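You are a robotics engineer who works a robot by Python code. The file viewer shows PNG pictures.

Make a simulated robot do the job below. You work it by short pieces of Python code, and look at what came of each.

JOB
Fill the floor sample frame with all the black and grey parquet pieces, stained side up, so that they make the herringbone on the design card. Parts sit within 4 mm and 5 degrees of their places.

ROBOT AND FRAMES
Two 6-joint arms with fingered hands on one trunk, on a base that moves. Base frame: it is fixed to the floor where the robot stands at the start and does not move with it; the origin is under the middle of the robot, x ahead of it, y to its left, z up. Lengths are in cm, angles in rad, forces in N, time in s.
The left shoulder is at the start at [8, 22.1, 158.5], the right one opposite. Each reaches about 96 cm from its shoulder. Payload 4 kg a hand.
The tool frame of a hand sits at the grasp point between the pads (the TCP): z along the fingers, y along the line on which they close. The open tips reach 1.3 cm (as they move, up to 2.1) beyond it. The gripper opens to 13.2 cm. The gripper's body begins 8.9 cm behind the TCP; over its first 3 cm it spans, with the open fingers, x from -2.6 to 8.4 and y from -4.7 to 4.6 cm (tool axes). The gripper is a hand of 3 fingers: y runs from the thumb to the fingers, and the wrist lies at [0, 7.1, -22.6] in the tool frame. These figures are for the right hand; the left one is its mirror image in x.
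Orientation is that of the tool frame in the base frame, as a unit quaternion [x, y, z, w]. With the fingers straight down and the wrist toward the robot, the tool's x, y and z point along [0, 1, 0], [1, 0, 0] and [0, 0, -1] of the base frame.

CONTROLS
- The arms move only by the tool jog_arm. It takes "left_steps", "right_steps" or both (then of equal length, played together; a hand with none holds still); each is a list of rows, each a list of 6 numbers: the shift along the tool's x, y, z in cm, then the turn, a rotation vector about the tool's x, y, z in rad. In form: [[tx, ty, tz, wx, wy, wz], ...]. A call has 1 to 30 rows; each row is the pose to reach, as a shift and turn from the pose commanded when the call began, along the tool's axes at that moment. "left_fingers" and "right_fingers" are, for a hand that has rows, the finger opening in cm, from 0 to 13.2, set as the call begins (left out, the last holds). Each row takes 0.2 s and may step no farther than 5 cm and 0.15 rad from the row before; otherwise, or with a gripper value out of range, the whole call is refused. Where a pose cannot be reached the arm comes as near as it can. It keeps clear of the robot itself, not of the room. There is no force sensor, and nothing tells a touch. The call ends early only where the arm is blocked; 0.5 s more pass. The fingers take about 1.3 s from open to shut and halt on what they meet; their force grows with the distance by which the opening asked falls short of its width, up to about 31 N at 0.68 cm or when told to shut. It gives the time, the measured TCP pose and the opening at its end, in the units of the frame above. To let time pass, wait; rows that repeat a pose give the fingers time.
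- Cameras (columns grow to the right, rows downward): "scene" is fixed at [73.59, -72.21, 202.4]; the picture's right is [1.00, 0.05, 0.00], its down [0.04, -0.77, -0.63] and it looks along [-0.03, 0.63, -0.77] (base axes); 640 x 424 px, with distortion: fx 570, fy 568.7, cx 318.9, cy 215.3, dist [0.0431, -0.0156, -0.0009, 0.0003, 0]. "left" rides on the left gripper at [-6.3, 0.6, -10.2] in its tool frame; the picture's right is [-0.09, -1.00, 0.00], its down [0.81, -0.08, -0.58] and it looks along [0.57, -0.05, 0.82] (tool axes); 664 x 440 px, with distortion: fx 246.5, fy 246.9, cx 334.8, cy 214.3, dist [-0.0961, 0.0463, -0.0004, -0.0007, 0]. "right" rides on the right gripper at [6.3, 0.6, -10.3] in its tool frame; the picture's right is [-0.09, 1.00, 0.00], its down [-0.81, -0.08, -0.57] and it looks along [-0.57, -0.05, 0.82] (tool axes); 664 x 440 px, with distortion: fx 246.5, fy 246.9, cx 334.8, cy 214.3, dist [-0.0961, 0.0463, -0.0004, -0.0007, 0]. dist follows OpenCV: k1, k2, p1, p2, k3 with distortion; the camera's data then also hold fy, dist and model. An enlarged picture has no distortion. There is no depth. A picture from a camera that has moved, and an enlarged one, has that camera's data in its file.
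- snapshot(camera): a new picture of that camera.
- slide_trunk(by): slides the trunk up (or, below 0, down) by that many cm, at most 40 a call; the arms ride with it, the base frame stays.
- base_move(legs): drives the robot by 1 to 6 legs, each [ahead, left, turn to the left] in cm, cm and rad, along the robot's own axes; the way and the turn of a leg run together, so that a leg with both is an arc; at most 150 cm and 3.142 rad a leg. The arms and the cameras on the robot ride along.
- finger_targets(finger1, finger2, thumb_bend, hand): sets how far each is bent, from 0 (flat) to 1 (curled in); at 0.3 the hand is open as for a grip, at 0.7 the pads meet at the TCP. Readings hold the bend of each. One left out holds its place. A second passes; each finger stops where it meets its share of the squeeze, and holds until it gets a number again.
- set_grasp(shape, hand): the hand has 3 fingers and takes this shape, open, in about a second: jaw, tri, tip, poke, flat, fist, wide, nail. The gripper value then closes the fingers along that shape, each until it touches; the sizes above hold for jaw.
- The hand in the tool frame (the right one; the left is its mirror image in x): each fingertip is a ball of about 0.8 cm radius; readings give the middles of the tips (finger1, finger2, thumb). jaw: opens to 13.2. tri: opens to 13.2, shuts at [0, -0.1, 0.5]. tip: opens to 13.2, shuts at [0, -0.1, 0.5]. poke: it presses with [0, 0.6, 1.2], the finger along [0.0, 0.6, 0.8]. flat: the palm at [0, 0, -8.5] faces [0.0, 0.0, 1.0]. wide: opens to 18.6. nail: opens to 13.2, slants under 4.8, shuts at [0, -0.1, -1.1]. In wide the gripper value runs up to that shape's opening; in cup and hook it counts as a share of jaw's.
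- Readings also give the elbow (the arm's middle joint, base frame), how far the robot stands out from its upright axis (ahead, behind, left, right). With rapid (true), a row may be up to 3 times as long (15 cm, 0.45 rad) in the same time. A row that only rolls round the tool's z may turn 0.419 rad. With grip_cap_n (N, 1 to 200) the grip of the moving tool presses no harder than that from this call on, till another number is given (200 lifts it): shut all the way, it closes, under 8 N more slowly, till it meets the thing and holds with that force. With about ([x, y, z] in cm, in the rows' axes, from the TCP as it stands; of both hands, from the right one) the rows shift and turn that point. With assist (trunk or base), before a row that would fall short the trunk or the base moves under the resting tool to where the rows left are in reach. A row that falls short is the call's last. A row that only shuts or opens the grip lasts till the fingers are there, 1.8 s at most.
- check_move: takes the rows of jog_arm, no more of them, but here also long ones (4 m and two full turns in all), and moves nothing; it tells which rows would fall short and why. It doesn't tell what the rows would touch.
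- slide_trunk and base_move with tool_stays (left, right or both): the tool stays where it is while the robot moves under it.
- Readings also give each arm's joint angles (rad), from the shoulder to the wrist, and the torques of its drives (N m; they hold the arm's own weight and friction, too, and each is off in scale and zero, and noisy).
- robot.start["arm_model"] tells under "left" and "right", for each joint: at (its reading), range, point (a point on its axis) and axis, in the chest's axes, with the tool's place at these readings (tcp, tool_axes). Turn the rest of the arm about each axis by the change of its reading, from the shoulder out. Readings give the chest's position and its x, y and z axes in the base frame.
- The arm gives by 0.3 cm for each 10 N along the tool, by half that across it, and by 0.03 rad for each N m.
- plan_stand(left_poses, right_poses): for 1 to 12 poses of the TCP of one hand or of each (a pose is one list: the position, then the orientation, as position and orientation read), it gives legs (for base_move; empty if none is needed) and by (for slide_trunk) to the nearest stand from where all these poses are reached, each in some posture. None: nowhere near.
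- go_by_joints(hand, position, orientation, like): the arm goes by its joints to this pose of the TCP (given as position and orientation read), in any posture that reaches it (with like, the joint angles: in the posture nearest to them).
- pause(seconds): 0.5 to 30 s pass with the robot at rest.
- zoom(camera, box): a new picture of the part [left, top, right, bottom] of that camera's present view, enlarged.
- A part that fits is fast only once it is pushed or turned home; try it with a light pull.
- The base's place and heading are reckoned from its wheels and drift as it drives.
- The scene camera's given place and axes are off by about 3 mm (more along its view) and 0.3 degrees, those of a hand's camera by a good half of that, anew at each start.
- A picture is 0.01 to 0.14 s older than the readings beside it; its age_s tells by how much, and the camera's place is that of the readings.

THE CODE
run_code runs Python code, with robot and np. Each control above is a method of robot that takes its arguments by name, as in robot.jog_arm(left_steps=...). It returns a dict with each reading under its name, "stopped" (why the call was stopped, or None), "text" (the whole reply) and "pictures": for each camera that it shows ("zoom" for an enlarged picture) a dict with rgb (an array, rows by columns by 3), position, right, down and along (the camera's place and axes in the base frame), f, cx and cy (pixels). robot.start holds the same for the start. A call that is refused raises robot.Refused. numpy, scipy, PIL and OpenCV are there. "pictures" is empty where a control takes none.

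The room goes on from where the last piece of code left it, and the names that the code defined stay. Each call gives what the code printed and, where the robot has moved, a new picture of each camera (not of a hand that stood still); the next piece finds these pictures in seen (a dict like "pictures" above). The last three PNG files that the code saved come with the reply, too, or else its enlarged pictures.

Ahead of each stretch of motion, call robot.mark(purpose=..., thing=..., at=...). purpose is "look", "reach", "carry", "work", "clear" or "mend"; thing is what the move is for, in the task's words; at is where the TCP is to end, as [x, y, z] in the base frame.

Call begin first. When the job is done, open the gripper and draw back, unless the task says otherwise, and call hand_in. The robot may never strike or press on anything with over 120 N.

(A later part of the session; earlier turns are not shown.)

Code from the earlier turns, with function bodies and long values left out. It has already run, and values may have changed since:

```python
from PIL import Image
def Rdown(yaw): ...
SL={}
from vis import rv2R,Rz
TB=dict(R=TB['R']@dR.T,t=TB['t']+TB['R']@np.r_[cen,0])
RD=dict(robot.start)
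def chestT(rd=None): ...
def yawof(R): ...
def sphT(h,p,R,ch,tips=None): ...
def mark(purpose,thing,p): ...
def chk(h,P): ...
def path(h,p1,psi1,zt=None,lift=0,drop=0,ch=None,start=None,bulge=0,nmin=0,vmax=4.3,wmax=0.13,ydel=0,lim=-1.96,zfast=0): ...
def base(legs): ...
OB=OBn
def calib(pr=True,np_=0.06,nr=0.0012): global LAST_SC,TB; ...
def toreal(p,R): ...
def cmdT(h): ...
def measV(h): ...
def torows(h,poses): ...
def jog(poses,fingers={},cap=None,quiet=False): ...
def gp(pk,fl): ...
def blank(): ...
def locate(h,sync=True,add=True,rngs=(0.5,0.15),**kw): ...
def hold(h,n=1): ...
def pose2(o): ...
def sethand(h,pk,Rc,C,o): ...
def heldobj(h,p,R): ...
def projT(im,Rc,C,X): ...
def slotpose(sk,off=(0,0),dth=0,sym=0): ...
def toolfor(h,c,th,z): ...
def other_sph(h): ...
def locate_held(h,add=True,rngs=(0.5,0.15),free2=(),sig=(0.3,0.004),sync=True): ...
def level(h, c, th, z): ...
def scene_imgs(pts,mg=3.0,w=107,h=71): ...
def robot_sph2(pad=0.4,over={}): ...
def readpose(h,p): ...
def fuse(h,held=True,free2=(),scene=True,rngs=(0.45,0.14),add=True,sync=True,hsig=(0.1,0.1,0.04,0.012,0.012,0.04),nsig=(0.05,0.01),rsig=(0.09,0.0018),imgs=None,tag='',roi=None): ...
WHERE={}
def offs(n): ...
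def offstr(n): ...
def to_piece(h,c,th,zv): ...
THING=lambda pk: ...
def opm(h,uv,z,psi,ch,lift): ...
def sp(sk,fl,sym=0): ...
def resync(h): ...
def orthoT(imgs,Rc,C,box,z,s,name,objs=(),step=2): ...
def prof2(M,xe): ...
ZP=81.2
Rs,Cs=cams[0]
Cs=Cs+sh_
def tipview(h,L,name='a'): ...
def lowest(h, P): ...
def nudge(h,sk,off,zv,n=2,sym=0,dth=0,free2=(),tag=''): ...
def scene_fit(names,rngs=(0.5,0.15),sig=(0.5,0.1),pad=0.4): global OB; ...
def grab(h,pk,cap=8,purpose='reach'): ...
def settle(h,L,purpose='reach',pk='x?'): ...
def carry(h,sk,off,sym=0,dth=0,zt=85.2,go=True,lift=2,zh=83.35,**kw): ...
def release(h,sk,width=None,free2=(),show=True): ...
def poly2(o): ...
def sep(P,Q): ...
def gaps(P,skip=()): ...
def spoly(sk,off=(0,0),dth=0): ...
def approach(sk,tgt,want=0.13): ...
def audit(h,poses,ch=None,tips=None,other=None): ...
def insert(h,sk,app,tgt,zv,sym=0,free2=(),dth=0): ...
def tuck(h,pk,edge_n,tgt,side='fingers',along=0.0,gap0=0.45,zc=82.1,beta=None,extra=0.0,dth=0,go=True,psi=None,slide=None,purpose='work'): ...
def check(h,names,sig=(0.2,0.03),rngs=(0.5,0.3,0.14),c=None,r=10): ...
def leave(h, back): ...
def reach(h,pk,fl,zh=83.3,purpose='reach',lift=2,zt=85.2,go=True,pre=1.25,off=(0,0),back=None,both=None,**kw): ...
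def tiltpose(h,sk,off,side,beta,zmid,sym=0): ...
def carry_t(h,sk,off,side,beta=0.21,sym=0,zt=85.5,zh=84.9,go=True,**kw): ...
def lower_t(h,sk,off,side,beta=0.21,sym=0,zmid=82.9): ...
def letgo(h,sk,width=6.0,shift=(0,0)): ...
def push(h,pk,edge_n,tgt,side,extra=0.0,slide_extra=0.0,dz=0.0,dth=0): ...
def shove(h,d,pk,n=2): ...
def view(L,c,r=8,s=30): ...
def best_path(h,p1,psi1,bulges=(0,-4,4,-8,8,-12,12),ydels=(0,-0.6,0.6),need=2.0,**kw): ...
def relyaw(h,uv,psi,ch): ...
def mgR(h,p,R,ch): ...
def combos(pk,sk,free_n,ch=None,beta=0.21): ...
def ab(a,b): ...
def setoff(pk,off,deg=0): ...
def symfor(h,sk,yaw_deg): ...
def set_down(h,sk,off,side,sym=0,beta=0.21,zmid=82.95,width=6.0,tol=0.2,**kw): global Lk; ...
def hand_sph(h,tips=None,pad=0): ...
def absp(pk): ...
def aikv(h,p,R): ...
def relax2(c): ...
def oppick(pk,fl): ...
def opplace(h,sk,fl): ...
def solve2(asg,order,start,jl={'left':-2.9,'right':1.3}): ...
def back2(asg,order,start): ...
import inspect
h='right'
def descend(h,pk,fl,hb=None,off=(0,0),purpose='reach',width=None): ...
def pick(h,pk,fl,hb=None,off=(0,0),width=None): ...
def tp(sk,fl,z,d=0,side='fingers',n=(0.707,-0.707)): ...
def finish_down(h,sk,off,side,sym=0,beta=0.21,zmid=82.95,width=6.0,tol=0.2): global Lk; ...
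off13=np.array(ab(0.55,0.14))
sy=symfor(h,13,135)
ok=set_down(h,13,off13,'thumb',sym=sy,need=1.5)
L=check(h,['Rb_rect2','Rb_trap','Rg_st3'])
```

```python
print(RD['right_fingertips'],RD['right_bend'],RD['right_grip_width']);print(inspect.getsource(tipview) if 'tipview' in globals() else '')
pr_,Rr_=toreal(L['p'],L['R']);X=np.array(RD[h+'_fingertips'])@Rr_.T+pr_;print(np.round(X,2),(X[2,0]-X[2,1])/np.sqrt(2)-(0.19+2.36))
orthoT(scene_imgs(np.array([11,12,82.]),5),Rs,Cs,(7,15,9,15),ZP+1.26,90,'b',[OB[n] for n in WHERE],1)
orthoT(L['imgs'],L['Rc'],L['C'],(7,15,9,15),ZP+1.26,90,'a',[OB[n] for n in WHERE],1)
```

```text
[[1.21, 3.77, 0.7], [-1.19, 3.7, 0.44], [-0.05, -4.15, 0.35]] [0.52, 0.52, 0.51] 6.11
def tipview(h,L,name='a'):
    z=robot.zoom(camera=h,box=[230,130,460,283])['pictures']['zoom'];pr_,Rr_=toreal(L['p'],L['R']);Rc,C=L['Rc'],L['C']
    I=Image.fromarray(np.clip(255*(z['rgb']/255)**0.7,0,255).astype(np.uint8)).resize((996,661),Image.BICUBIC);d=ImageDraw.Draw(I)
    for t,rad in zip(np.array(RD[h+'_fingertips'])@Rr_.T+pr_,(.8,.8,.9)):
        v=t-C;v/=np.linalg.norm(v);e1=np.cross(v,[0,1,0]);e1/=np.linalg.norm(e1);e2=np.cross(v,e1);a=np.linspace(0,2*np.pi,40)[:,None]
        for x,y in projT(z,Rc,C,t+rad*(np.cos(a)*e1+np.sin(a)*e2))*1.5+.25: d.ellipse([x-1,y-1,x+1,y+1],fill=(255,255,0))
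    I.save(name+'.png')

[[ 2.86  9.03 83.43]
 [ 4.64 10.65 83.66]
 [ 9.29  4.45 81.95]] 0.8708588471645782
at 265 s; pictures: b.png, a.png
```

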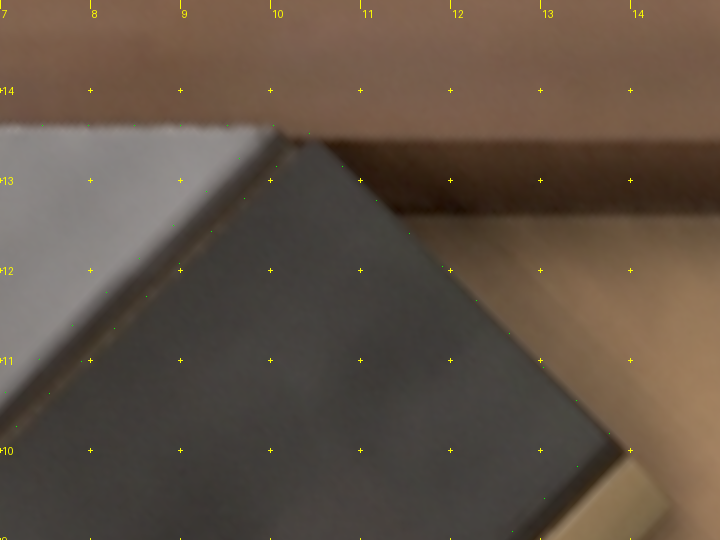

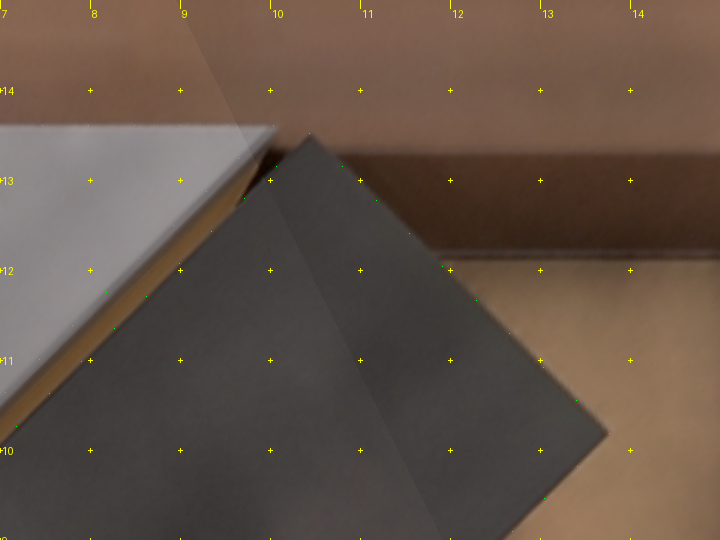

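```python
orthoT(L['imgs'],L['Rc'],L['C'],(-2,7,0,9),ZP+1.26,80,'a',[OB[n] for n in WHERE],1)
I=np.array(Image.open('a.png').convert('RGB')).astype(float);Image.fromarray(np.clip(255*(I/255)**0.6,0,255).astype(np.uint8)).save('a.png')
orthoT(scene_imgs(np.array([-5,9,82.]),9),Rs,Cs,(-12,6,0,15),ZP+1.26,50,'b',[OB[n] for n in WHERE],1)
```

```text
at 265 s; pictures: a.png, b.png
```

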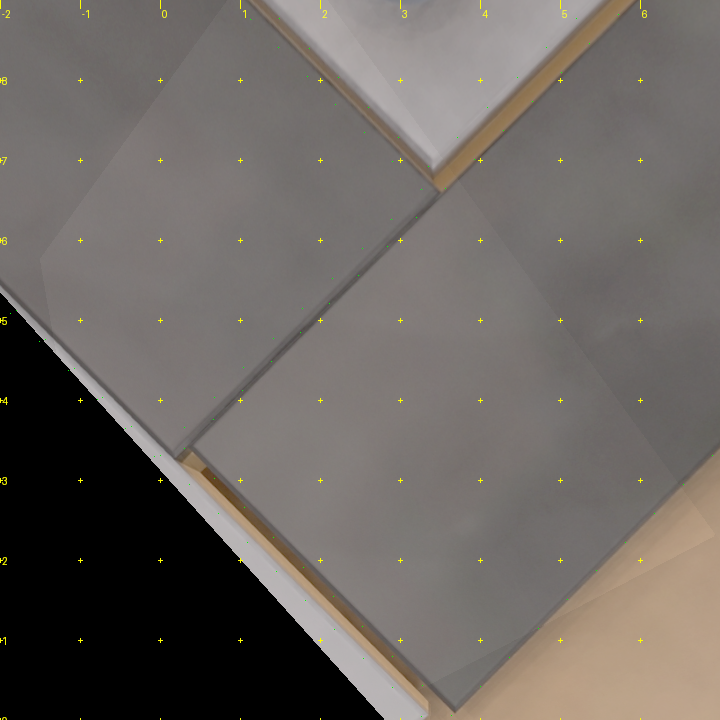

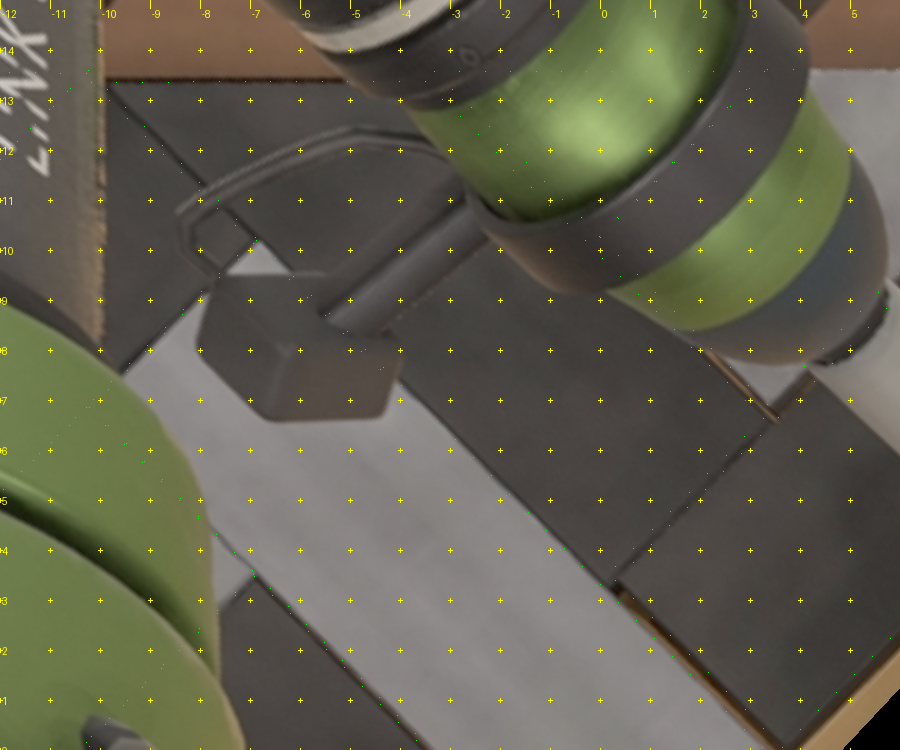

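```python
setoff('Rb_trap',(0.14,-0.22),0);setoff('Rg_st3',(-0.05,0.04),0)
shove(h,np.array(ab(-0.35,-0.4)),'Rb_rect2');print(RD['right_fingertips'],RD['right_bend'],RD['right_grip_width'])
setoff('Rb_rect2',ab(0.05,0.05),0);L=check(h,['Rb_rect2']);print([absp(n) for n in ['Rb_rect2']])
```

```text
[[1.21, 3.77, 0.7], [-1.19, 3.7, 0.44], [0.02, -3.98, 0.39]] [0.52, 0.52, 0.52] 6.01
right check tool [ 5.84  7.29 82.74] -cmd [ 0.01  0.05 -0.02] [ 0.001 -0.001  0.001] -read [-0.13  0.06 -0.04] sd [0.035 0.031 0.026] n 311 res 0.21 scene 56 0.12
   Rb_rect2 13 moved [-0.236  0.07 ] -0.06 sd [0.015 0.014] OFF [-0.16  0.07 -0.06] n 65 56
   gaps 13 {9: 0.03, 10: -0.35, 12: -0.02, 'B': 0.02}
[(np.float64(-0.1662323000959003), np.float64(-0.0670810242920514))]
at 266 s; pictures: scene, right, chk.png
```

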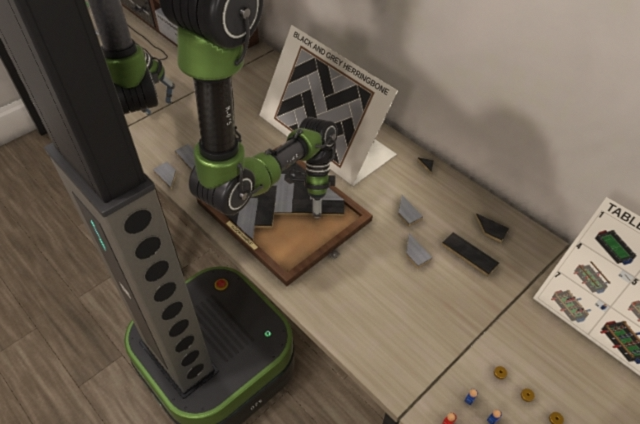

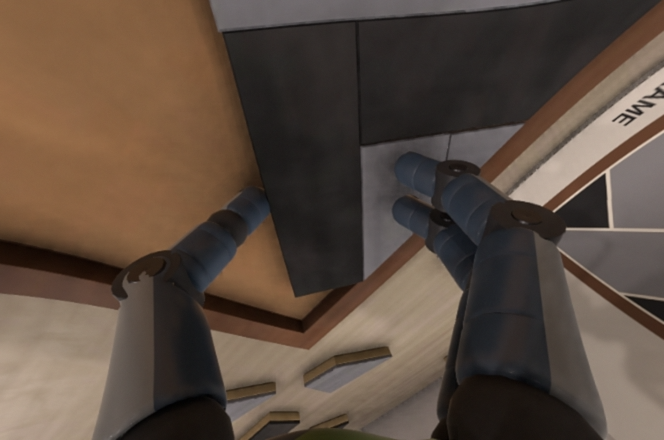

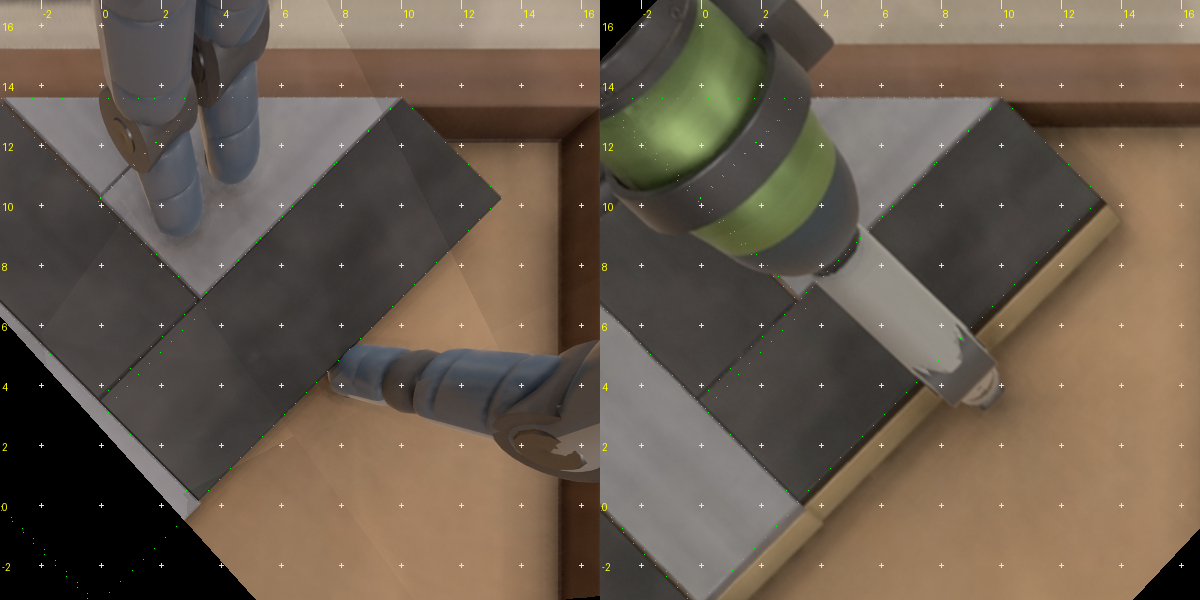

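```python
setoff('Rb_trap',ab(-0.09,-0.05),0);setoff('Rg_st3',ab(-0.09,0.0),0)
ch=chestT();print(np.round(ch[1],1),RD['stands out'],RD['robot x, y, heading'],RD['trunk travel left (down, up)'])
ch2=(ch[0],ch[1]+[24,-4,0])
for pk,sk,fn in [('Lg_rect2',14,-45),('Rb_rect1',15,-45),('Lg_st1',16,-45)]: combos(pk,sk,fn,ch2)
print('low trunk');ch3=(ch[0],ch[1]+[24,-4,-25])
for pk,sk,fn in [('Rb_tri',17,0),('Lb_big',21,0)]: combos(pk,sk,fn,ch3,beta=0.0)
print('151');ch4=(ch[0],ch[1]+[24,-4,-4])
for pk,sk,fn in [('Rb_tri',17,0),('Lb_big',21,0),('Rg_st2',20,0),('Rb_st',19,0),('Rg_st1',18,0)]: combos(pk,sk,fn,ch4,beta=0.0)
for k in range(13,22): print(k,SL[k]['sh'],np.round(spoly(k,(0,0))/3.394,1).tolist())
blank()
```

```text
[-12.1 -26.6 154.9] [41.0, 29.0, 53.5, 30.6] [32.38, 18.03, 0.778] [-80.6, 3.4]
Lg_rect2->14 fl0 pick yaw 85 m 0.21 j7 -0.9 | place yaw -45 fingers m 0.29 j7 -1.4
Lg_rect2->14 fl1 pick yaw -95 m 0.18 j7 1.6 | place yaw 135 thumb m 0.26 j7 1.2
Rb_rect1->15 fl0 pick yaw -87 m 0.31 j7 2.7 | place yaw 135 thumb m 0.12 j7 0.2
Rb_rect1->15 fl1 pick yaw 93 m -1.00 j7 None | place yaw -45 fingers m 0.11 j7 -2.7
Lg_st1->16 fl0 pick yaw 88 m 0.26 j7 -1.1 | place yaw -45 fingers m 0.12 j7 -1.0
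Lg_st1->16 fl1 pick yaw -92 m 0.18 j7 1.4 | place yaw 135 thumb m 0.11 j7 1.4
low trunk
Rb_tri->17 fl0 pick yaw 77 m -1.00 j7 None | place yaw 90 fingers m -0.43 j7 1.4
Rb_tri->17 fl1 pick yaw -103 m 0.46 j7 -2.5 | place yaw -90 fingers m 0.08 j7 -2.0
Lb_big->21 fl0 pick yaw 84 m -1.00 j7 None | place yaw 45 fingers m -0.69 j7 -0.3
Lb_big->21 fl1 pick yaw -96 m -1.00 j7 2.3 | place yaw -135 thumb m 0.01 j7 3.0
151
Rb_tri->17 fl0 pick yaw 77 m -1.00 j7 None | place yaw 90 fingers m 0.08 j7 0.9
Rb_tri->17 fl1 pick yaw -103 m -1.00 j7 None | place yaw -90 fingers m 0.06 j7 -1.7
Lb_big->21 fl0 pick yaw 84 m -1.00 j7 None | place yaw 45 fingers m -0.09 j7 -0.1
Lb_big->21 fl1 pick yaw -96 m -1.00 j7 None | place yaw -135 thumb m 0.09 j7 2.9
Rg_st2->20 fl0 pick yaw -101 m 0.12 j7 -2.9 | place yaw 45 fingers m 0.26 j7 1.2
Rg_st2->20 fl1 pick yaw 79 m -0.09 j7 0.2 | place yaw -135 thumb m 0.42 j7 -1.5
Rb_st->19 fl0 pick yaw -77 m 0.20 j7 2.4 | place yaw 45 fingers m 0.31 j7 1.3
Rb_st->19 fl1 pick yaw 103 m -1.00 j7 None | place yaw -135 thumb m 0.31 j7 -1.4
Rg_st1->18 fl0 pick yaw -101 m 0.47 j7 -2.5 | place yaw 45 fingers m 0.18 j7 1.4
Rg_st1->18 fl1 pick yaw 79 m 0.12 j7 0.4 | place yaw -135 thumb m 0.22 j7 -1.2
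13 rect [[1.0, 0.0], [4.0, 3.0], [3.0, 4.0], [0.0, 1.0]]
14 rect [[3.0, 2.0], [0.0, -1.0], [1.0, -2.0], [4.0, 1.0]]
15 rect [[1.0, -4.0], [4.0, -1.0], [3.0, -0.0], [0.0, -3.0]]
16 stA [[3.0, -2.0], [1.0, -4.0], [3.0, -4.0], [4.0, -3.0]]
17 tri [[3.0, -4.0], [5.0, -4.0], [4.0, -3.0]]
18 stA [[3.0, -2.0], [5.0, -4.0], [5.0, -2.0], [4.0, -1.0]]
19 stA [[3.0, -0.0], [5.0, -2.0], [5.0, -0.0], [4.0, 1.0]]
20 stA [[3.0, 2.0], [5.0, 0.0], [5.0, 2.0], [4.0, 3.0]]
21 big [[3.0, 4.0], [5.0, 2.0], [5.0, 4.0]]
at 266 s; pictures: none, as the robot has not moved
```

```python
def mpick(pk,fl,c):
    hh='left' if pk[0]=='L' else 'right';a=gp(pk,fl);return min(mgR(hh,np.r_[a[0],z],Rdown(a[1]),c) for z in (80.85,83.3))
def mplace(pk,sk,fl,c,bt=0.0):
    hh='left' if pk[0]=='L' else 'right';b=sp(sk,fl);R=Rdown(b[1])@rv2R([bt,0,0]);return min(mgR(hh,np.r_[b[0],z],R,c) for z in (82.7,84.8))
zs=[122,126,130,134,138,142,146,150,155,158]
for u,v in [(12,-30.6),(10,-29),(8,-29),(10,-27),(8,-27),(6,-29)]:
    print('stand',u,v,zs)
    for nm,f in [('pick Lg_rect2',lambda c:mpick('Lg_rect2',1,c)),('14',lambda c:mplace('Lg_rect2',14,0,c,0.21)),('pick Rb_rect1',lambda c:mpick('Rb_rect1',0,c)),('15 th',lambda c:mplace('Rb_rect1',15,0,c,-0.21)),('15 fi',lambda c:mplace('Rb_rect1',15,1,c,0.21)),('16',lambda c:mplace('Lg_st1',16,0,c,0.1)),('pick Rb_tri',lambda c:mpick('Rb_tri',1,c)),('17',lambda c:mplace('Rb_tri',17,1,c)),('pick big',lambda c:mpick('Lb_big',1,c)),('21',lambda c:mplace('Lb_big',21,1,c)),('pick st2',lambda c:mpick('Rg_st2',0,c)),('20',lambda c:mplace('Rg_st2',20,0,c)),('pick bst',lambda c:mpick('Rb_st',0,c)),('19',lambda c:mplace('Rb_st',19,0,c)),('pick st1',lambda c:mpick('Rg_st1',1,c)),('18',lambda c:mplace('Rg_st1',18,1,c))]:
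        print('  %-14s'%nm,' '.join('%5.2f'%f((ch[0],np.array([u,v,z]))) for z in zs))
```

```text
stand 12 -30.6 [122, 126, 130, 134, 138, 142, 146, 150, 155, 158]
  pick Lg_rect2  -0.02  0.09  0.18  0.15  0.13  0.13  0.13  0.15  0.19  0.22
  14             -0.19 -0.14 -0.07  0.00  0.07  0.15  0.22  0.25  0.29  0.32
  pick Rb_rect1   0.08  0.09  0.11  0.13  0.16  0.18  0.21  0.25  0.31  0.37
  15 th          -0.86 -0.74 -0.61 -0.49 -0.37 -0.25 -0.14 -0.02  0.13  0.22
  15 fi          -0.04  0.04  0.09  0.06  0.05  0.05  0.05  0.07  0.11  0.15
  16             -0.47 -0.41 -0.34 -0.26 -0.17 -0.08  0.01  0.09  0.21  0.25
  pick Rb_tri     0.39  0.42  0.46  0.47  0.20 -1.00 -1.00 -1.00 -1.00 -1.00
  17             -0.09 -0.00  0.08  0.07  0.05  0.04  0.05  0.06  0.09  0.12
  pick big        0.46  0.31 -1.00 -1.00 -1.00 -1.00 -1.00 -1.00 -1.00 -1.00
  21             -0.02 -0.00  0.01  0.02  0.04  0.05  0.07  0.09  0.12  0.14
  pick st2       -0.00  0.01  0.03  0.05  0.06  0.08  0.10  0.12  0.16  0.18
  20             -0.36 -0.29 -0.21 -0.13 -0.04  0.05  0.14  0.23  0.36  0.43
  pick bst        0.22  0.25  0.27  0.31  0.34  0.38  0.44  0.30 -1.00 -1.00
  19             -0.33 -0.25 -0.17 -0.08  0.02  0.11  0.20  0.29  0.35  0.37
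  pick st1       -0.70 -0.61 -0.52 -0.42 -0.31 -0.20 -0.07  0.08 -1.00 -1.00
  18             -0.39 -0.31 -0.22 -0.13 -0.03  0.06  0.15  0.21  0.24  0.27
stand 10 -29 [122, 126, 130, 134, 138, 142, 146, 150, 155, 158]
  pick Lg_rect2  -0.03  0.05  0.11  0.08  0.06  0.06  0.07  0.09  0.12  0.16
  14             -0.25 -0.19 -0.13 -0.06  0.01  0.08  0.16  0.23  0.31  0.34
  pick Rb_rect1   0.11  0.14  0.16  0.19  0.21  0.24  0.27  0.31  0.38  0.44
  15 th          -0.87 -0.74 -0.61 -0.49 -0.37 -0.25 -0.13 -0.02  0.13  0.22
  15 fi          -0.10 -0.01  0.01 -0.01 -0.02 -0.02 -0.01  0.01  0.05  0.09
  16             -0.52 -0.46 -0.39 -0.31 -0.22 -0.14 -0.05  0.04  0.16  0.23
  pick Rb_tri     0.35  0.38  0.41  0.45  0.48  0.16 -1.00 -1.00 -1.00 -1.00
  17             -0.13 -0.05  0.03 -0.00 -0.02 -0.02 -0.02 -0.00  0.04  0.07
  pick big        0.49  0.53  0.43  0.17 -1.00 -1.00 -1.00 -1.00 -1.00 -1.00
  21             -0.06 -0.06 -0.05 -0.04 -0.03 -0.02 -0.01 -0.00  0.02  0.03
  pick st2       -0.05 -0.04 -0.03 -0.02 -0.00  0.01  0.02  0.03  0.06  0.08
  20             -0.39 -0.32 -0.24 -0.15 -0.06  0.03  0.12  0.21  0.33  0.41
  pick bst        0.25  0.28  0.31  0.34  0.38  0.42  0.48  0.42 -1.00 -1.00
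  19             -0.36 -0.27 -0.18 -0.09  0.00  0.09  0.18  0.26  0.29  0.31
  pick st1       -0.74 -0.65 -0.56 -0.46 -0.35 -0.24 -0.12  0.02 -1.00 -1.00
  18             -0.41 -0.32 -0.23 -0.13 -0.04  0.06  0.14  0.15  0.18  0.21
stand 8 -29 [122, 126, 130, 134, 138, 142, 146, 150, 155, 158]
  pick Lg_rect2  -0.07  0.00  0.05  0.02  0.01  0.01  0.02  0.04  0.08  0.11
  14             -0.26 -0.21 -0.15 -0.09 -0.02  0.06  0.13  0.21  0.31  0.37
  pick Rb_rect1   0.15  0.17  0.20  0.23  0.26  0.29  0.33  0.37  0.45  0.52
  15 th          -0.89 -0.75 -0.62 -0.49 -0.37 -0.25 -0.13 -0.01  0.13  0.22
  15 fi          -0.14 -0.05 -0.05 -0.07 -0.08 -0.08 -0.06 -0.04  0.01  0.04
  16             -0.52 -0.47 -0.40 -0.32 -0.24 -0.15 -0.06  0.03  0.15  0.22
  pick Rb_tri     0.31  0.34  0.37  0.41  0.46  0.26 -1.00 -1.00 -1.00 -1.00
  17             -0.17 -0.09 -0.03 -0.07 -0.08 -0.08 -0.07 -0.05 -0.01  0.02
  pick big        0.45  0.49  0.53  0.34 -1.00 -1.00 -1.00 -1.00 -1.00 -1.00
  21             -0.09 -0.09 -0.08 -0.08 -0.07 -0.07 -0.06 -0.06 -0.04 -0.04
  pick st2       -0.09 -0.09 -0.08 -0.08 -0.07 -0.07 -0.06 -0.05 -0.04 -0.03
  20             -0.42 -0.35 -0.27 -0.19 -0.10 -0.01  0.09  0.18  0.30  0.38
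  pick bst        0.28  0.31  0.35  0.38  0.42  0.47  0.53  0.36 -1.00 -1.00
  19             -0.39 -0.31 -0.22 -0.13 -0.04  0.06  0.15  0.24  0.26  0.29
  pick st1       -0.76 -0.67 -0.57 -0.47 -0.36 -0.25 -0.13  0.01 -1.00 -1.00
  18             -0.39 -0.30 -0.20 -0.10 -0.00  0.09  0.09  0.10  0.13  0.16
stand 10 -27 [122, 126, 130, 134, 138, 142, 146, 150, 155, 158]
  pick Lg_rect2  -0.07  0.03  0.09  0.06  0.05  0.05  0.05  0.07  0.11  0.14
  14             -0.29 -0.24 -0.18 -0.11 -0.04  0.03  0.11  0.19  0.29  0.32
  pick Rb_rect1   0.12  0.14  0.17  0.20  0.22  0.25  0.29  0.33  0.39  0.45
  15 th          -0.86 -0.73 -0.60 -0.48 -0.35 -0.24 -0.12 -0.00  0.14  0.23
  15 fi          -0.11 -0.03 -0.01 -0.03 -0.04 -0.04 -0.03 -0.01  0.04  0.07
  16             -0.56 -0.51 -0.44 -0.36 -0.27 -0.18 -0.09  0.00  0.12  0.20
  pick Rb_tri     0.34  0.37  0.40  0.44  0.49  0.43 -1.00 -1.00 -1.00 -1.00
  17             -0.16 -0.06  0.02 -0.01 -0.03 -0.03 -0.02 -0.01  0.03  0.06
  pick big        0.48  0.52  0.57  0.43  0.10 -1.00 -1.00 -1.00 -1.00 -1.00
  21             -0.09 -0.08 -0.08 -0.07 -0.07 -0.06 -0.06 -0.05 -0.04 -0.03
  pick st2       -0.05 -0.04 -0.03 -0.02 -0.01  0.00  0.02  0.03  0.05  0.07
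  20             -0.38 -0.31 -0.23 -0.14 -0.05  0.04  0.13  0.23  0.35  0.42
  pick bst        0.25  0.28  0.31  0.34  0.38  0.42  0.47  0.54 -1.00 -1.00
  19             -0.34 -0.25 -0.16 -0.07  0.03  0.12  0.20  0.21  0.24  0.27
  pick st1       -0.76 -0.68 -0.58 -0.48 -0.38 -0.27 -0.15 -0.02  0.18 -1.00
  18             -0.45 -0.37 -0.27 -0.18 -0.08  0.02  0.11  0.13  0.16  0.19
stand 8 -27 [122, 126, 130, 134, 138, 142, 146, 150, 155, 158]
  pick Lg_rect2  -0.09 -0.01  0.03  0.00 -0.01 -0.01  0.00  0.02  0.06  0.10
  14             -0.30 -0.26 -0.20 -0.13 -0.06  0.01  0.09  0.16  0.27  0.33
  pick Rb_rect1   0.16  0.18  0.21  0.24  0.27  0.30  0.34  0.38  0.46  0.52
  15 th          -0.88 -0.74 -0.61 -0.48 -0.35 -0.23 -0.12 -0.00  0.14  0.23
  15 fi          -0.15 -0.07 -0.07 -0.09 -0.10 -0.10 -0.08 -0.06 -0.01  0.03
  16             -0.56 -0.51 -0.45 -0.37 -0.28 -0.19 -0.10 -0.01  0.11  0.19
  pick Rb_tri     0.31  0.34  0.37  0.41  0.45  0.48  0.11 -1.00 -1.00 -1.00
  17             -0.18 -0.10 -0.04 -0.07 -0.09 -0.09 -0.08 -0.06 -0.02  0.01
  pick big        0.45  0.48  0.53  0.53  0.30 -1.00 -1.00 -1.00 -1.00 -1.00
  21             -0.12 -0.12 -0.12 -0.11 -0.11 -0.11 -0.11 -0.10 -0.10 -0.10
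  pick st2       -0.10 -0.09 -0.09 -0.08 -0.08 -0.07 -0.07 -0.06 -0.05 -0.04
  20             -0.42 -0.34 -0.26 -0.17 -0.08  0.01  0.10  0.19  0.31  0.39
  pick bst        0.28  0.31  0.35  0.38  0.42  0.46  0.52  0.53 -1.00 -1.00
  19             -0.38 -0.29 -0.20 -0.10 -0.01  0.09  0.18  0.19  0.22  0.24
  pick st1       -0.78 -0.69 -0.60 -0.50 -0.39 -0.28 -0.16 -0.03  0.17 -1.00
  18             -0.43 -0.34 -0.25 -0.15 -0.05  0.05  0.07  0.08  0.11  0.14
stand 6 -29 [122, 126, 130, 134, 138, 142, 146, 150, 155, 158]
  pick Lg_rect2  -0.12 -0.03 -0.01 -0.04 -0.04 -0.04 -0.03 -0.01  0.03  0.07
  14             -0.28 -0.23 -0.17 -0.11 -0.04  0.03  0.11  0.19  0.29  0.36
  pick Rb_rect1   0.18  0.21  0.24  0.27  0.30  0.34  0.38  0.43  0.51  0.52
  15 th          -0.91 -0.76 -0.62 -0.49 -0.36 -0.24 -0.12 -0.01  0.13  0.22
  15 fi          -0.18 -0.09 -0.11 -0.13 -0.13 -0.13 -0.11 -0.08 -0.04 -0.00
  16             -0.52 -0.47 -0.40 -0.33 -0.24 -0.16 -0.07  0.02  0.14  0.22
  pick Rb_tri     0.28  0.31  0.34  0.37  0.42  0.33 -1.00 -1.00 -1.00 -1.00
  17             -0.22 -0.13 -0.10 -0.13 -0.14 -0.14 -0.13 -0.10 -0.06 -0.03
  pick big        0.42  0.45  0.49  0.45  0.15 -1.00 -1.00 -1.00 -1.00 -1.00
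  21             -0.12 -0.12 -0.12 -0.11 -0.11 -0.11 -0.11 -0.11 -0.10 -0.10
  pick st2       -0.14 -0.14 -0.14 -0.14 -0.14 -0.14 -0.14 -0.14 -0.14 -0.14
  20             -0.46 -0.39 -0.31 -0.22 -0.13 -0.04  0.05  0.15  0.27  0.35
  pick bst        0.32  0.35  0.38  0.42  0.46  0.51  0.57  0.29 -1.00 -1.00
  19             -0.43 -0.35 -0.26 -0.17 -0.07  0.02  0.11  0.21  0.24  0.27
  pick st1       -0.77 -0.68 -0.58 -0.48 -0.37 -0.26 -0.14  0.00 -1.00 -1.00
  18             -0.36 -0.27 -0.16 -0.06  0.04  0.04  0.04  0.05  0.09  0.12
at 266 s; pictures: none, as the robot has not moved
```

```python
def vtest(hh,p,psi,bt,cnew,zs=(84.8,82.7)):
    d=ch[1]-np.array(cnew);tg=[(np.r_[p,z]+d,Rdown(psi)@rv2R([bt,0,0])) for z in zs]
    p0,R0=cmdT(hh);res=None
    for b in (0,8,-8,16,-16):
        try: P=path(hh,tg[0][0],psi,zt=max(tg[0][0][2],85),lift=1,drop=1,bulge=b)
        except Exception as e: continue
        Q=[P[int(round(i))] for i in np.linspace(0,len(P)-1,min(len(P),26))]+tg
        t=robot.check_move(**{hh+'_steps':torows(hh,Q)})['text'].split('\n')[0]
        if t=='every row is in reach': return 'ok'
        res=t[20:150]+' /%d'%len(Q)
    return res
for cn in [(12,-30.6),(13.5,-30.6)]:
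    print(cn)
    for nm,hh,(p,psi),bt,z,zz in [('15th','right',sp(15,0),-0.21,155,(84.8,82.7)),('15fi','right',sp(15,1),0.21,155,(84.8,82.7)),('16','left',sp(16,0),0.1,155,(84.8,83)),('17@130','right',sp(17,1),0,130,(84.8,83)),('17@151','right',sp(17,1),0,151,(84.8,83)),('21','left',sp(21,1),0,151,(84.8,83)),('st2','right',gp('Rg_st2',0),0,151,(83.3,80.8)),('st1','right',gp('Rg_st1',1),0,151,(83.3,80.8)),('bst','right',gp('Rb_st',0),0,151,(83.3,80.8)),('18','right',sp(18,1),0,151,(84.8,83)),('big@126','left',gp('Lb_big',1),0,126,(83.3,80.9))]:
        print('  ',nm,vtest(hh,p,psi,bt,(cn[0],cn[1],z),zz))
```

```text
(12, -30.6)
   15th ok
   15fi ok
   16 ok
   17@130 None
   17@151 ok
   21 ok
   st2 ok
   st1 ok
   bst ok
   18 ok
   big@126 None
(13.5, -30.6)
   15th ok
   15fi ok
   16 ok
   17@130 None
   17@151 ok
   21 ok
   st2 ok
   st1 ok
   bst ok
   18 ok
   big@126 None
at 266 s; pictures: scene
```

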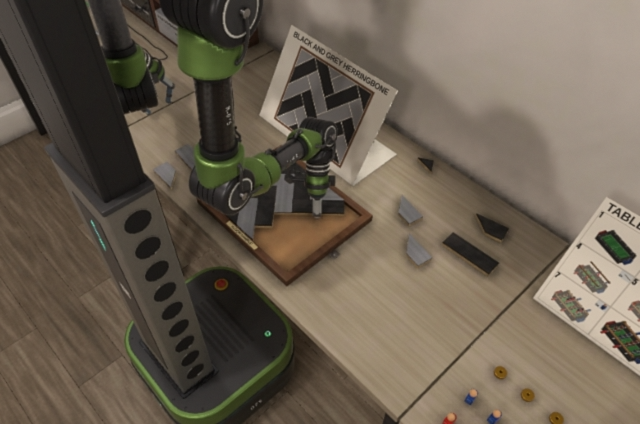

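```python
D=np.array([24.1,-4.0]);uv,ps=gp('Rb_rect1',0);t=np.r_[uv-D,85.2]
P0=[leave(h,np.array([0.3,-0.3]))];P=P0+best_path(h,t,ps,zt=85.2,lift=1,drop=0,wmax=0.14,start=P0[0],need=2.5);lo=lowest(h,P[2:]);tx=chk(h,P);print(lo,tx,len(P))
for p,R in P[::4]+[P[-1]]: print(np.round(p,1),round(np.degrees(yawof(R))))
assert lo>0.3 and tx=='every row is in reach'
mark('reach',THING('Rb_rect1'),t);jog({h:P})
print(audit(h,[(np.r_[uv,85.2],Rdown(ps)),(np.r_[uv,80.85],Rdown(ps))],ch=ch2))
pl,Rl=measV('left');print(np.round(pl,1),np.degrees(yawof(Rl)),gp('Lg_rect2',1),audit('left',[(pl+np.r_[D,0],Rl)],ch=ch2))
```

```text
path {'n': 32.0, 'mg': 0.05, 'dq': 0.17, 'tilt': 0.16, 'q3': 1.2, 'q2': -0.22, 'card': 2.98, 'wall': 11.78, 'box': 65.26, 'card2': 32.83, 'arm': 22.16} bulge 0 0
0.7459786351315358 every row is in reach 33
[ 6.1  7.  83.1] 135
[ 7.   8.3 85.2] 122
[ 9.  11.5 85.2] 91
[10.9 14.7 85.2] 59
[12.9 17.9 85.2] 28
[14.9 21.  85.2] -3
[16.9 24.2 85.2] -35
[18.9 27.4 85.2] -66
[20.2 29.5 85.2] -87
[20.2 29.5 85.2] -87
right t 273.4 read [20.32 29.47 85.02] yaw -87.4 -cmd [ 0.1  -0.08 -0.18] [ 0.007  0.004 -0.001] w 5.9 [[1.21, 3.77, 0.7], [-1.19, 3.7, 0.44], [0.06, -3.95, 0.42]] zc 155.35
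{'n': 2.0, 'mg': 0.28, 'dq': 0.21, 'tilt': 0.0, 'q3': 0.99, 'q2': 0.18, 'card': 32.41, 'wall': 15.79, 'box': 99.0, 'card2': 8.73}
[-56.2  -3.   84.8] -94.55348350466028 (array([-32.19794234,  -7.09160444]), np.float64(-1.6508981003031478)) {'n': 1.0, 'mg': 0.65, 'dq': 0.0, 'tilt': 0.01, 'q3': 1.71, 'q2': -0.33, 'card': 22.79, 'wall': 48.3, 'box': 38.08, 'card2': 70.61}
at 273 s; pictures: scene, right
```

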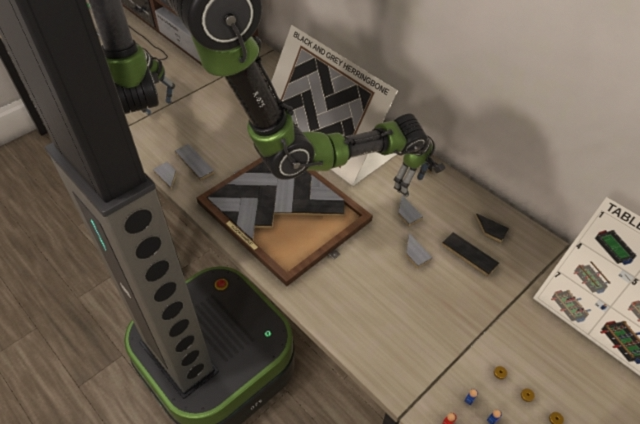

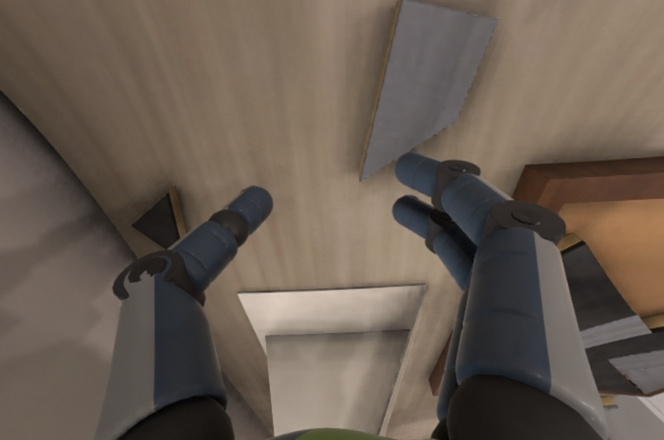

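```python
orthoT(scene_imgs(np.array([0,0,82.]),20),Rs,Cs,(-19,19,-15.5,15.5),ZP+1.26,30,'b',[OB[n] for n in WHERE],2)
for n,k in WHERE.items(): print(k,n,np.round(offs(n),2))
```

```text
1 Rg_big [ 0.    0.02 -0.4 ]
2 Lb_trap2 [-0.04  0.05 -0.04]
3 Lg_trap [-0.07  0.11  0.01]
4 Lb_trap1 [-0.04  0.13 -0.3 ]
5 Lg_st2 [ 0.03  0.04 -0.3 ]
6 Lb_tri [ 0.12 -0.02  0.  ]
7 Rg_trap [-0.09  0.05 -0.15]
8 Rb_rect3 [-0.15  0.09 -0.38]
9 Lg_rect1 [-0.07  0.05 -0.03]
10 Rb_trap [-0.1   0.03  0.  ]
11 Rg_tri [0.   0.03 0.  ]
12 Rg_st3 [-0.06  0.06  0.  ]
13 Rb_rect2 [-0.16  0.07 -0.06]
at 273 s; pictures: b.png
```

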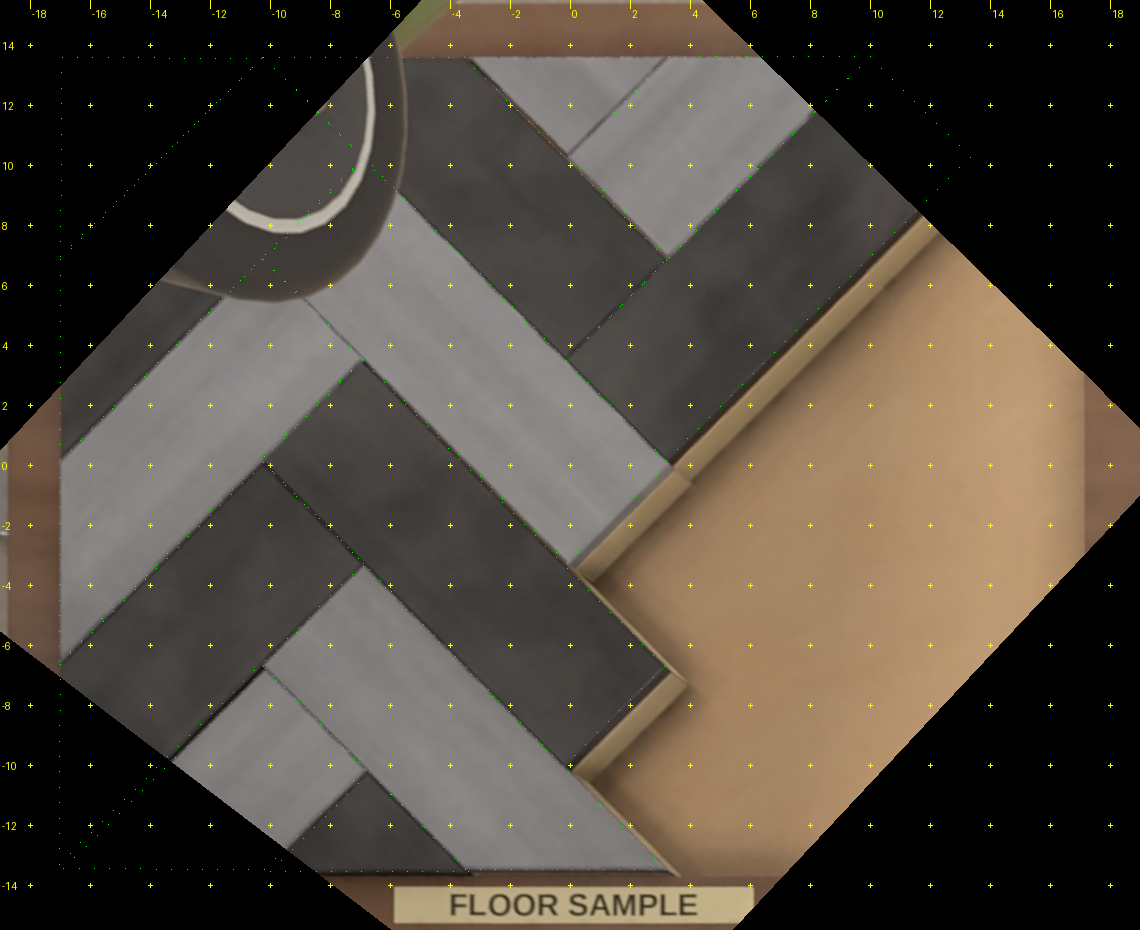

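```python
hd=np.arctan2(ch[0][1,0],ch[0][0,0]);x0=RD['robot x, y, heading'];hd=x0[2]-np.arctan2(TB['R'][1,0],TB['R'][0,0]);leg=[D@[np.cos(hd),np.sin(hd)],D@[-np.sin(hd),np.cos(hd)],0];print(np.degrees(hd),leg)
resync('left');mark('reach',THING('Lg_rect2'),np.r_[gp('Lg_rect2',1)[0],84.8]);r=base([leg]);print(r['text'][:300]);STN=2
```

```text
89.04918376477683 [np.float64(-3.5995311284606584), np.float64(-24.163058077471128), 0]
base [46.83  -1.56   0.778] T [ 11.9  -30.54  -0.37] 89.0
left t 276.0 read [-32.03  -7.31  85.04] yaw -94.3 -cmd [ 0.16 -0.42  0.21] [-0.     0.     0.004] w 5.92 [[-1.24, 3.8, 0.48], [1.22, 3.76, 0.45], [-0.05, -3.85, 0.45]] zc 155.28
right t 276.0 read [44.4  25.51 85.  ] yaw -87.3 -cmd [ 0.14 -0.18 -0.2 ] [0.007 0.004 0.001] w 5.9 [[1.21, 3.77, 0.7], [-1.19, 3.7, 0.44], [0.06, -3.95, 0.42]] zc 155.28
t: 276.0
left_position: [31.77, 45.81, 85.9]
left_orientation: [0.91, -0.413, -0.005, 0.016]
left_grip_width: 5.92
left_shape: jaw
left_bend: [0.52, 0.52, 0.53]
left_fingertips: [[-1.24, 3.8, 0.48], [1.22, 3.76, 0.45], [-0.05, -3.85, 0.45]]
left_joint angles: [1.225, -0.332, 0.0, 1.717, 0.677, -1.25
at 276 s; pictures: scene, right, left
```

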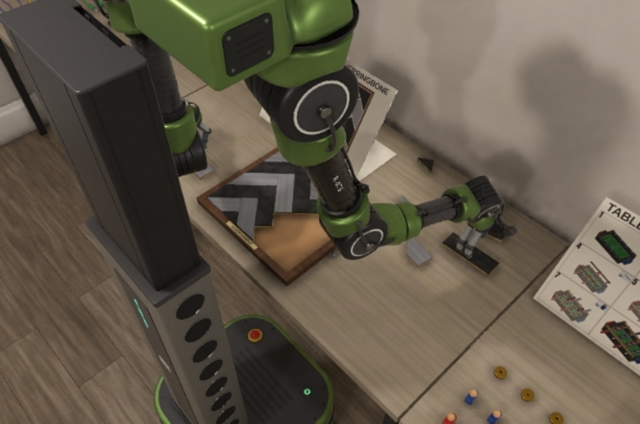

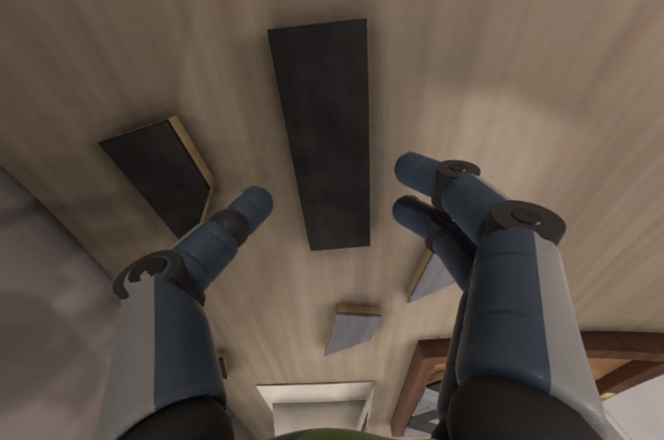

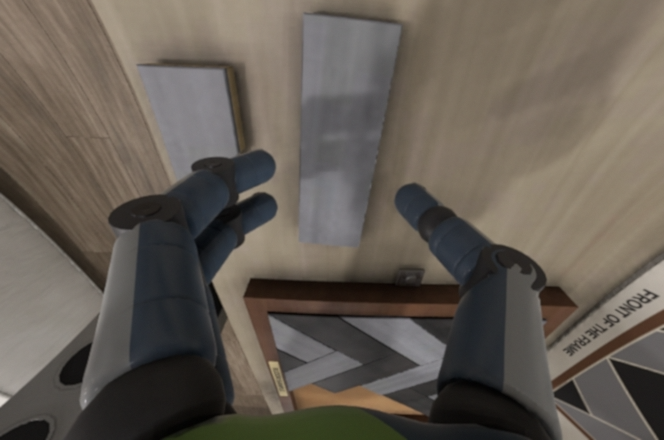

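```python
for hh in ('left','right'):
    L=fuse(hh,held=False,rngs=(1.2,0.6,0.3,0.14),rsig=(0.6,0.008),tag='reg');view(L,L['p']*[1,1,0]+[0,0,81],10,) if hh=='left' else None
calib(4)
for hh in ('left','right'): L=fuse(hh,held=False,add=False,tag='after calib')
print(np.round(chestT()[1],2))
```

```text
left reg tool [-31.92  -7.14  84.98] -cmd [ 0.27 -0.25  0.15] [-0. -0. -0.] -read [ 0.23  0.25 -0.04] sd [0.007 0.006 0.008] n 350 res 0.49 scene 0 
right reg tool [44.39 25.45 85.02] -cmd [ 0.13 -0.24 -0.18] [ 0.008  0.005 -0.001] -read [-0.01  0.03  0.06] sd [0.007 0.005 0.011] n 295 res 0.23 scene 0 
HE {'left': ([0.086, 0.074, 0.157], [0.0009, 0.0011, -0.0016]), 'right': ([-0.086, 0.109, 0.368], [0.0024, -0.0019, -0.003])} dz 0.269 sc 1.001 st [ 0.161  0.273  0.002  0.479  0.203 -0.006  0.363 -0.058 -0.004]
  right 1 [ 3.  2. 93.] [ 0.003 -0.036 -0.017] [0.0013 0.     0.0014]
  right 1 [ 3.  2. 93.] [-0.008  0.02  -0.031] [-0.0014 -0.0007  0.0009]
  left 2 [-38.  -7.  96.] [ 0.154  0.03  -0.027] [-0.0014 -0.0007 -0.0002]
  right 2 [51. 25. 95.] [-0.155 -0.029  0.091] [-0.0007 -0.0002  0.    ]
left after calib tool [-31.98  -7.1   85.05] -cmd [-0.15 -0.31 -0.03] [0.001 0.001 0.002] -read [ 0.08 -0.06 -0.06] sd [0.007 0.006 0.008] n 350 res 0.48 scene 0 
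right after calib tool [44.35 25.48 85.09] -cmd [-0.19 -0.19 -0.03] [-0.    -0.     0.001] -read [-0.2  -0.15  0.03] sd [0.007 0.005 0.01 ] n 298 res 0.24 scene 0 
[ 12.08 -30.34 155.01]
at 276 s; pictures: a.png
```

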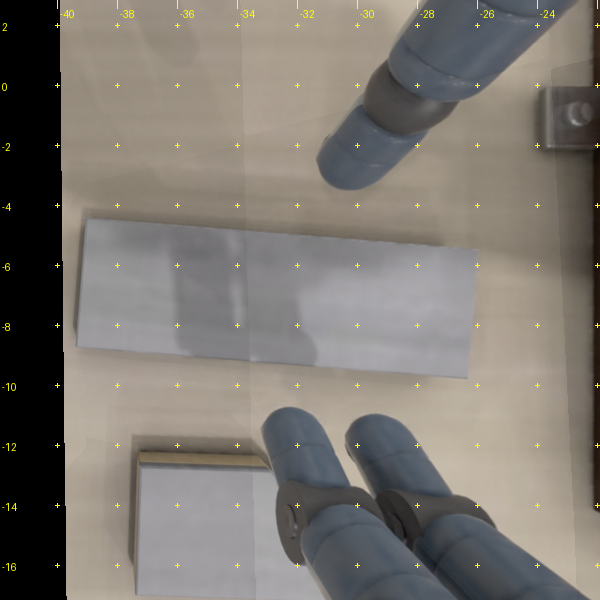

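```python
h='left';L=pick(h,'Lg_rect2',1);view(L,OB['Lg_rect2']['t'],9)
```

```text
left at piece tool [-32.13  -7.09  81.13] -cmd [ 0.07 -0.    0.08] [-0.003 -0.003  0.   ] -read [-0.1  -0.11  0.05] sd [0.006 0.004 0.007] n 267 res 0.43 scene 0 
  off grip [ 0.07 -0.   -0.08] tilt [-0.003  0.004 -0.   ]
left gripped tool [-32.13  -7.08  81.06] -cmd [-0.01  0.01 -0.07] [-0.    -0.     0.001] -read [-0.06 -0.12  0.02] sd [0.009 0.014 0.012] n 250 res 0.39 scene 16 0.17
  held [-0.08  0.    1.04] slip [-0.   -0.   -0.07] [ 0.002 -0.     0.   ] | piece [-32.209  -7.077  -4.56 ] z 80.01 up [ 0.    -0.002] sd [0.011 0.014 0.018]
  w 4.39 [[-1.15, 3.06, 0.47], [1.15, 3.05, 0.54], [-0.01, -2.97, 0.36]] tip out [0.69 0.68 0.62] tip height [1.17 1.11 1.07]
at 279 s; pictures: scene, left, a.png
```

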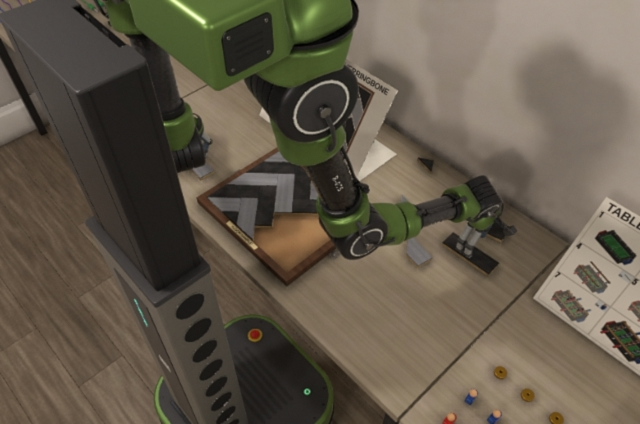

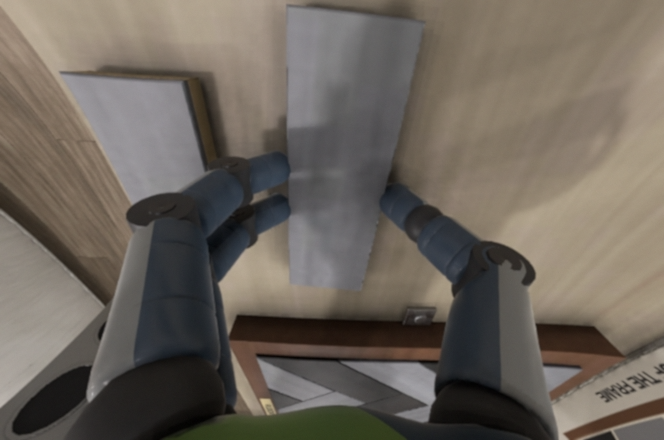

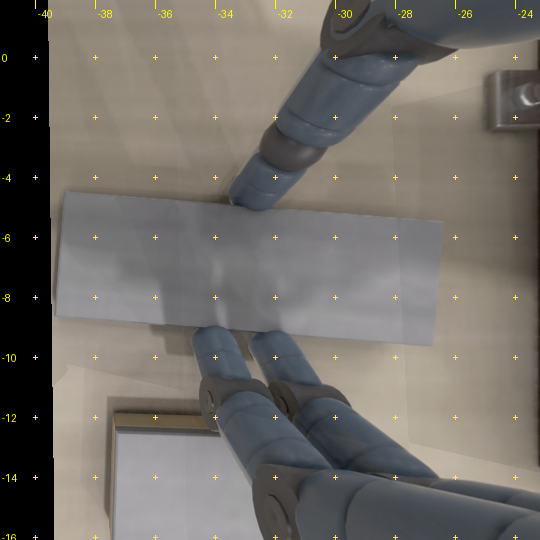

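```python
off14=np.array(ab(0.45,0.1));print(gaps(spoly(14,off14)))
for yaw,side in ((-45,'fingers'),(135,'thumb')):
    P=carry_t(h,14,off14,side,sym=symfor(h,14,yaw),go=False,need=1.5);print(len(P))
    for p,R in P[::4]+[P[-1]]: print('   ',np.round(p,1),round(np.degrees(yawof(R))),np.round(sphT(h,p,R,chestT(),None)[1],2))
blank()
```

```text
{8: np.float64(0.2419714228186618), 9: np.float64(0.6087232261230939), 13: np.float64(0.6936823268913499)}
path {'n': 47.0, 'mg': 0.05, 'dq': 0.09, 'tilt': 0.14, 'q3': 1.59, 'q2': -0.33, 'card': 13.34, 'wall': 38.15, 'box': 37.77, 'card2': 48.92, 'arm': 14.97} bulge 4 0
low 0.52 every row is in reach {'n': 8.0, 'mg': 0.22, 'dq': 0.08, 'tilt': 0.21, 'q3': 1.56, 'q2': -0.23, 'card': 13.79, 'wall': 39.74, 'box': 63.88, 'card2': 47.33} down 0.41
47
    [-32.1  -7.1  81.7] -95 [ 1.23 -0.3   1.59  0.7  -1.18  1.61]
    [-30.6  -6.2  85.5] -107 [ 1.19 -0.33  1.73  0.69 -1.37  1.54]
    [-27.   -4.3  85.5] -137 [ 1.04 -0.3   1.71  0.64 -1.61  1.25]
    [-23.4  -2.7  85.5] -167 [ 0.85 -0.28  1.69  0.55 -1.8   0.98]
    [-19.7  -1.4  85.5] 163 [ 0.63 -0.25  1.67  0.42 -1.94  0.7 ]
    [-15.9  -0.3  85.5] 133 [ 0.4  -0.3   1.72  0.24 -1.95  0.39]
    [-12.1   0.4  85.5] 103 [ 0.15 -0.31  1.74  0.06 -1.95  0.1 ]
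    [-8.2  0.8 85.5] 73 [-0.1  -0.3   1.73 -0.12 -1.94 -0.19]
    [-4.3  0.9 85.5] 43 [-0.34 -0.27  1.69 -0.31 -1.94 -0.49]
    [-0.4  0.8 85.5] 13 [-0.55 -0.22  1.64 -0.48 -1.9  -0.82]
    [ 3.6  0.3 85.5] -17 [-0.77 -0.22  1.64 -0.63 -1.76 -1.09]
    [ 7.1 -0.3 85.2] -43 [-1.03 -0.21  1.57 -0.83 -1.65 -1.22]
    [ 7.4 -0.3 84.9] -45 [-1.05 -0.21  1.56 -0.84 -1.64 -1.22]
path {'n': 23.0, 'mg': 0.36, 'dq': 0.1, 'tilt': 0.0, 'q3': 1.59, 'q2': -0.34, 'card': 10.12, 'wall': 34.74, 'box': 37.61, 'card2': 49.65, 'arm': 25.75} bulge 8 0
low 0.55 every row is in reach {'n': 8.0, 'mg': 0.44, 'dq': 0.14, 'tilt': 0.21, 'q3': 1.67, 'q2': -0.27, 'card': 10.52, 'wall': 35.27, 'box': 52.88, 'card2': 48.49} down 0.55
23
    [-32.1  -7.1  81.7] -95 [ 1.23 -0.3   1.59  0.7  -1.18  1.61]
    [-28.8  -3.6  85.5] -107 [ 1.06 -0.34  1.74  0.68 -1.29  1.64]
    [-20.4   2.   85.5] -137 [ 0.68 -0.32  1.72  0.68 -1.38  1.53]
    [-11.5   4.4  85.5] -167 [ 0.33 -0.29  1.7   0.67 -1.49  1.4 ]
    [-2.   3.4 85.5] 163 [-0.08 -0.27  1.69  0.62 -1.57  1.32]
    [ 6.7 -0.1 85.2] 137 [-0.57 -0.26  1.69  0.46 -1.52  1.36]
    [ 7.3 -0.5 84.9] 135 [-0.6  -0.25  1.67  0.45 -1.51  1.36]
at 279 s; pictures: scene
```

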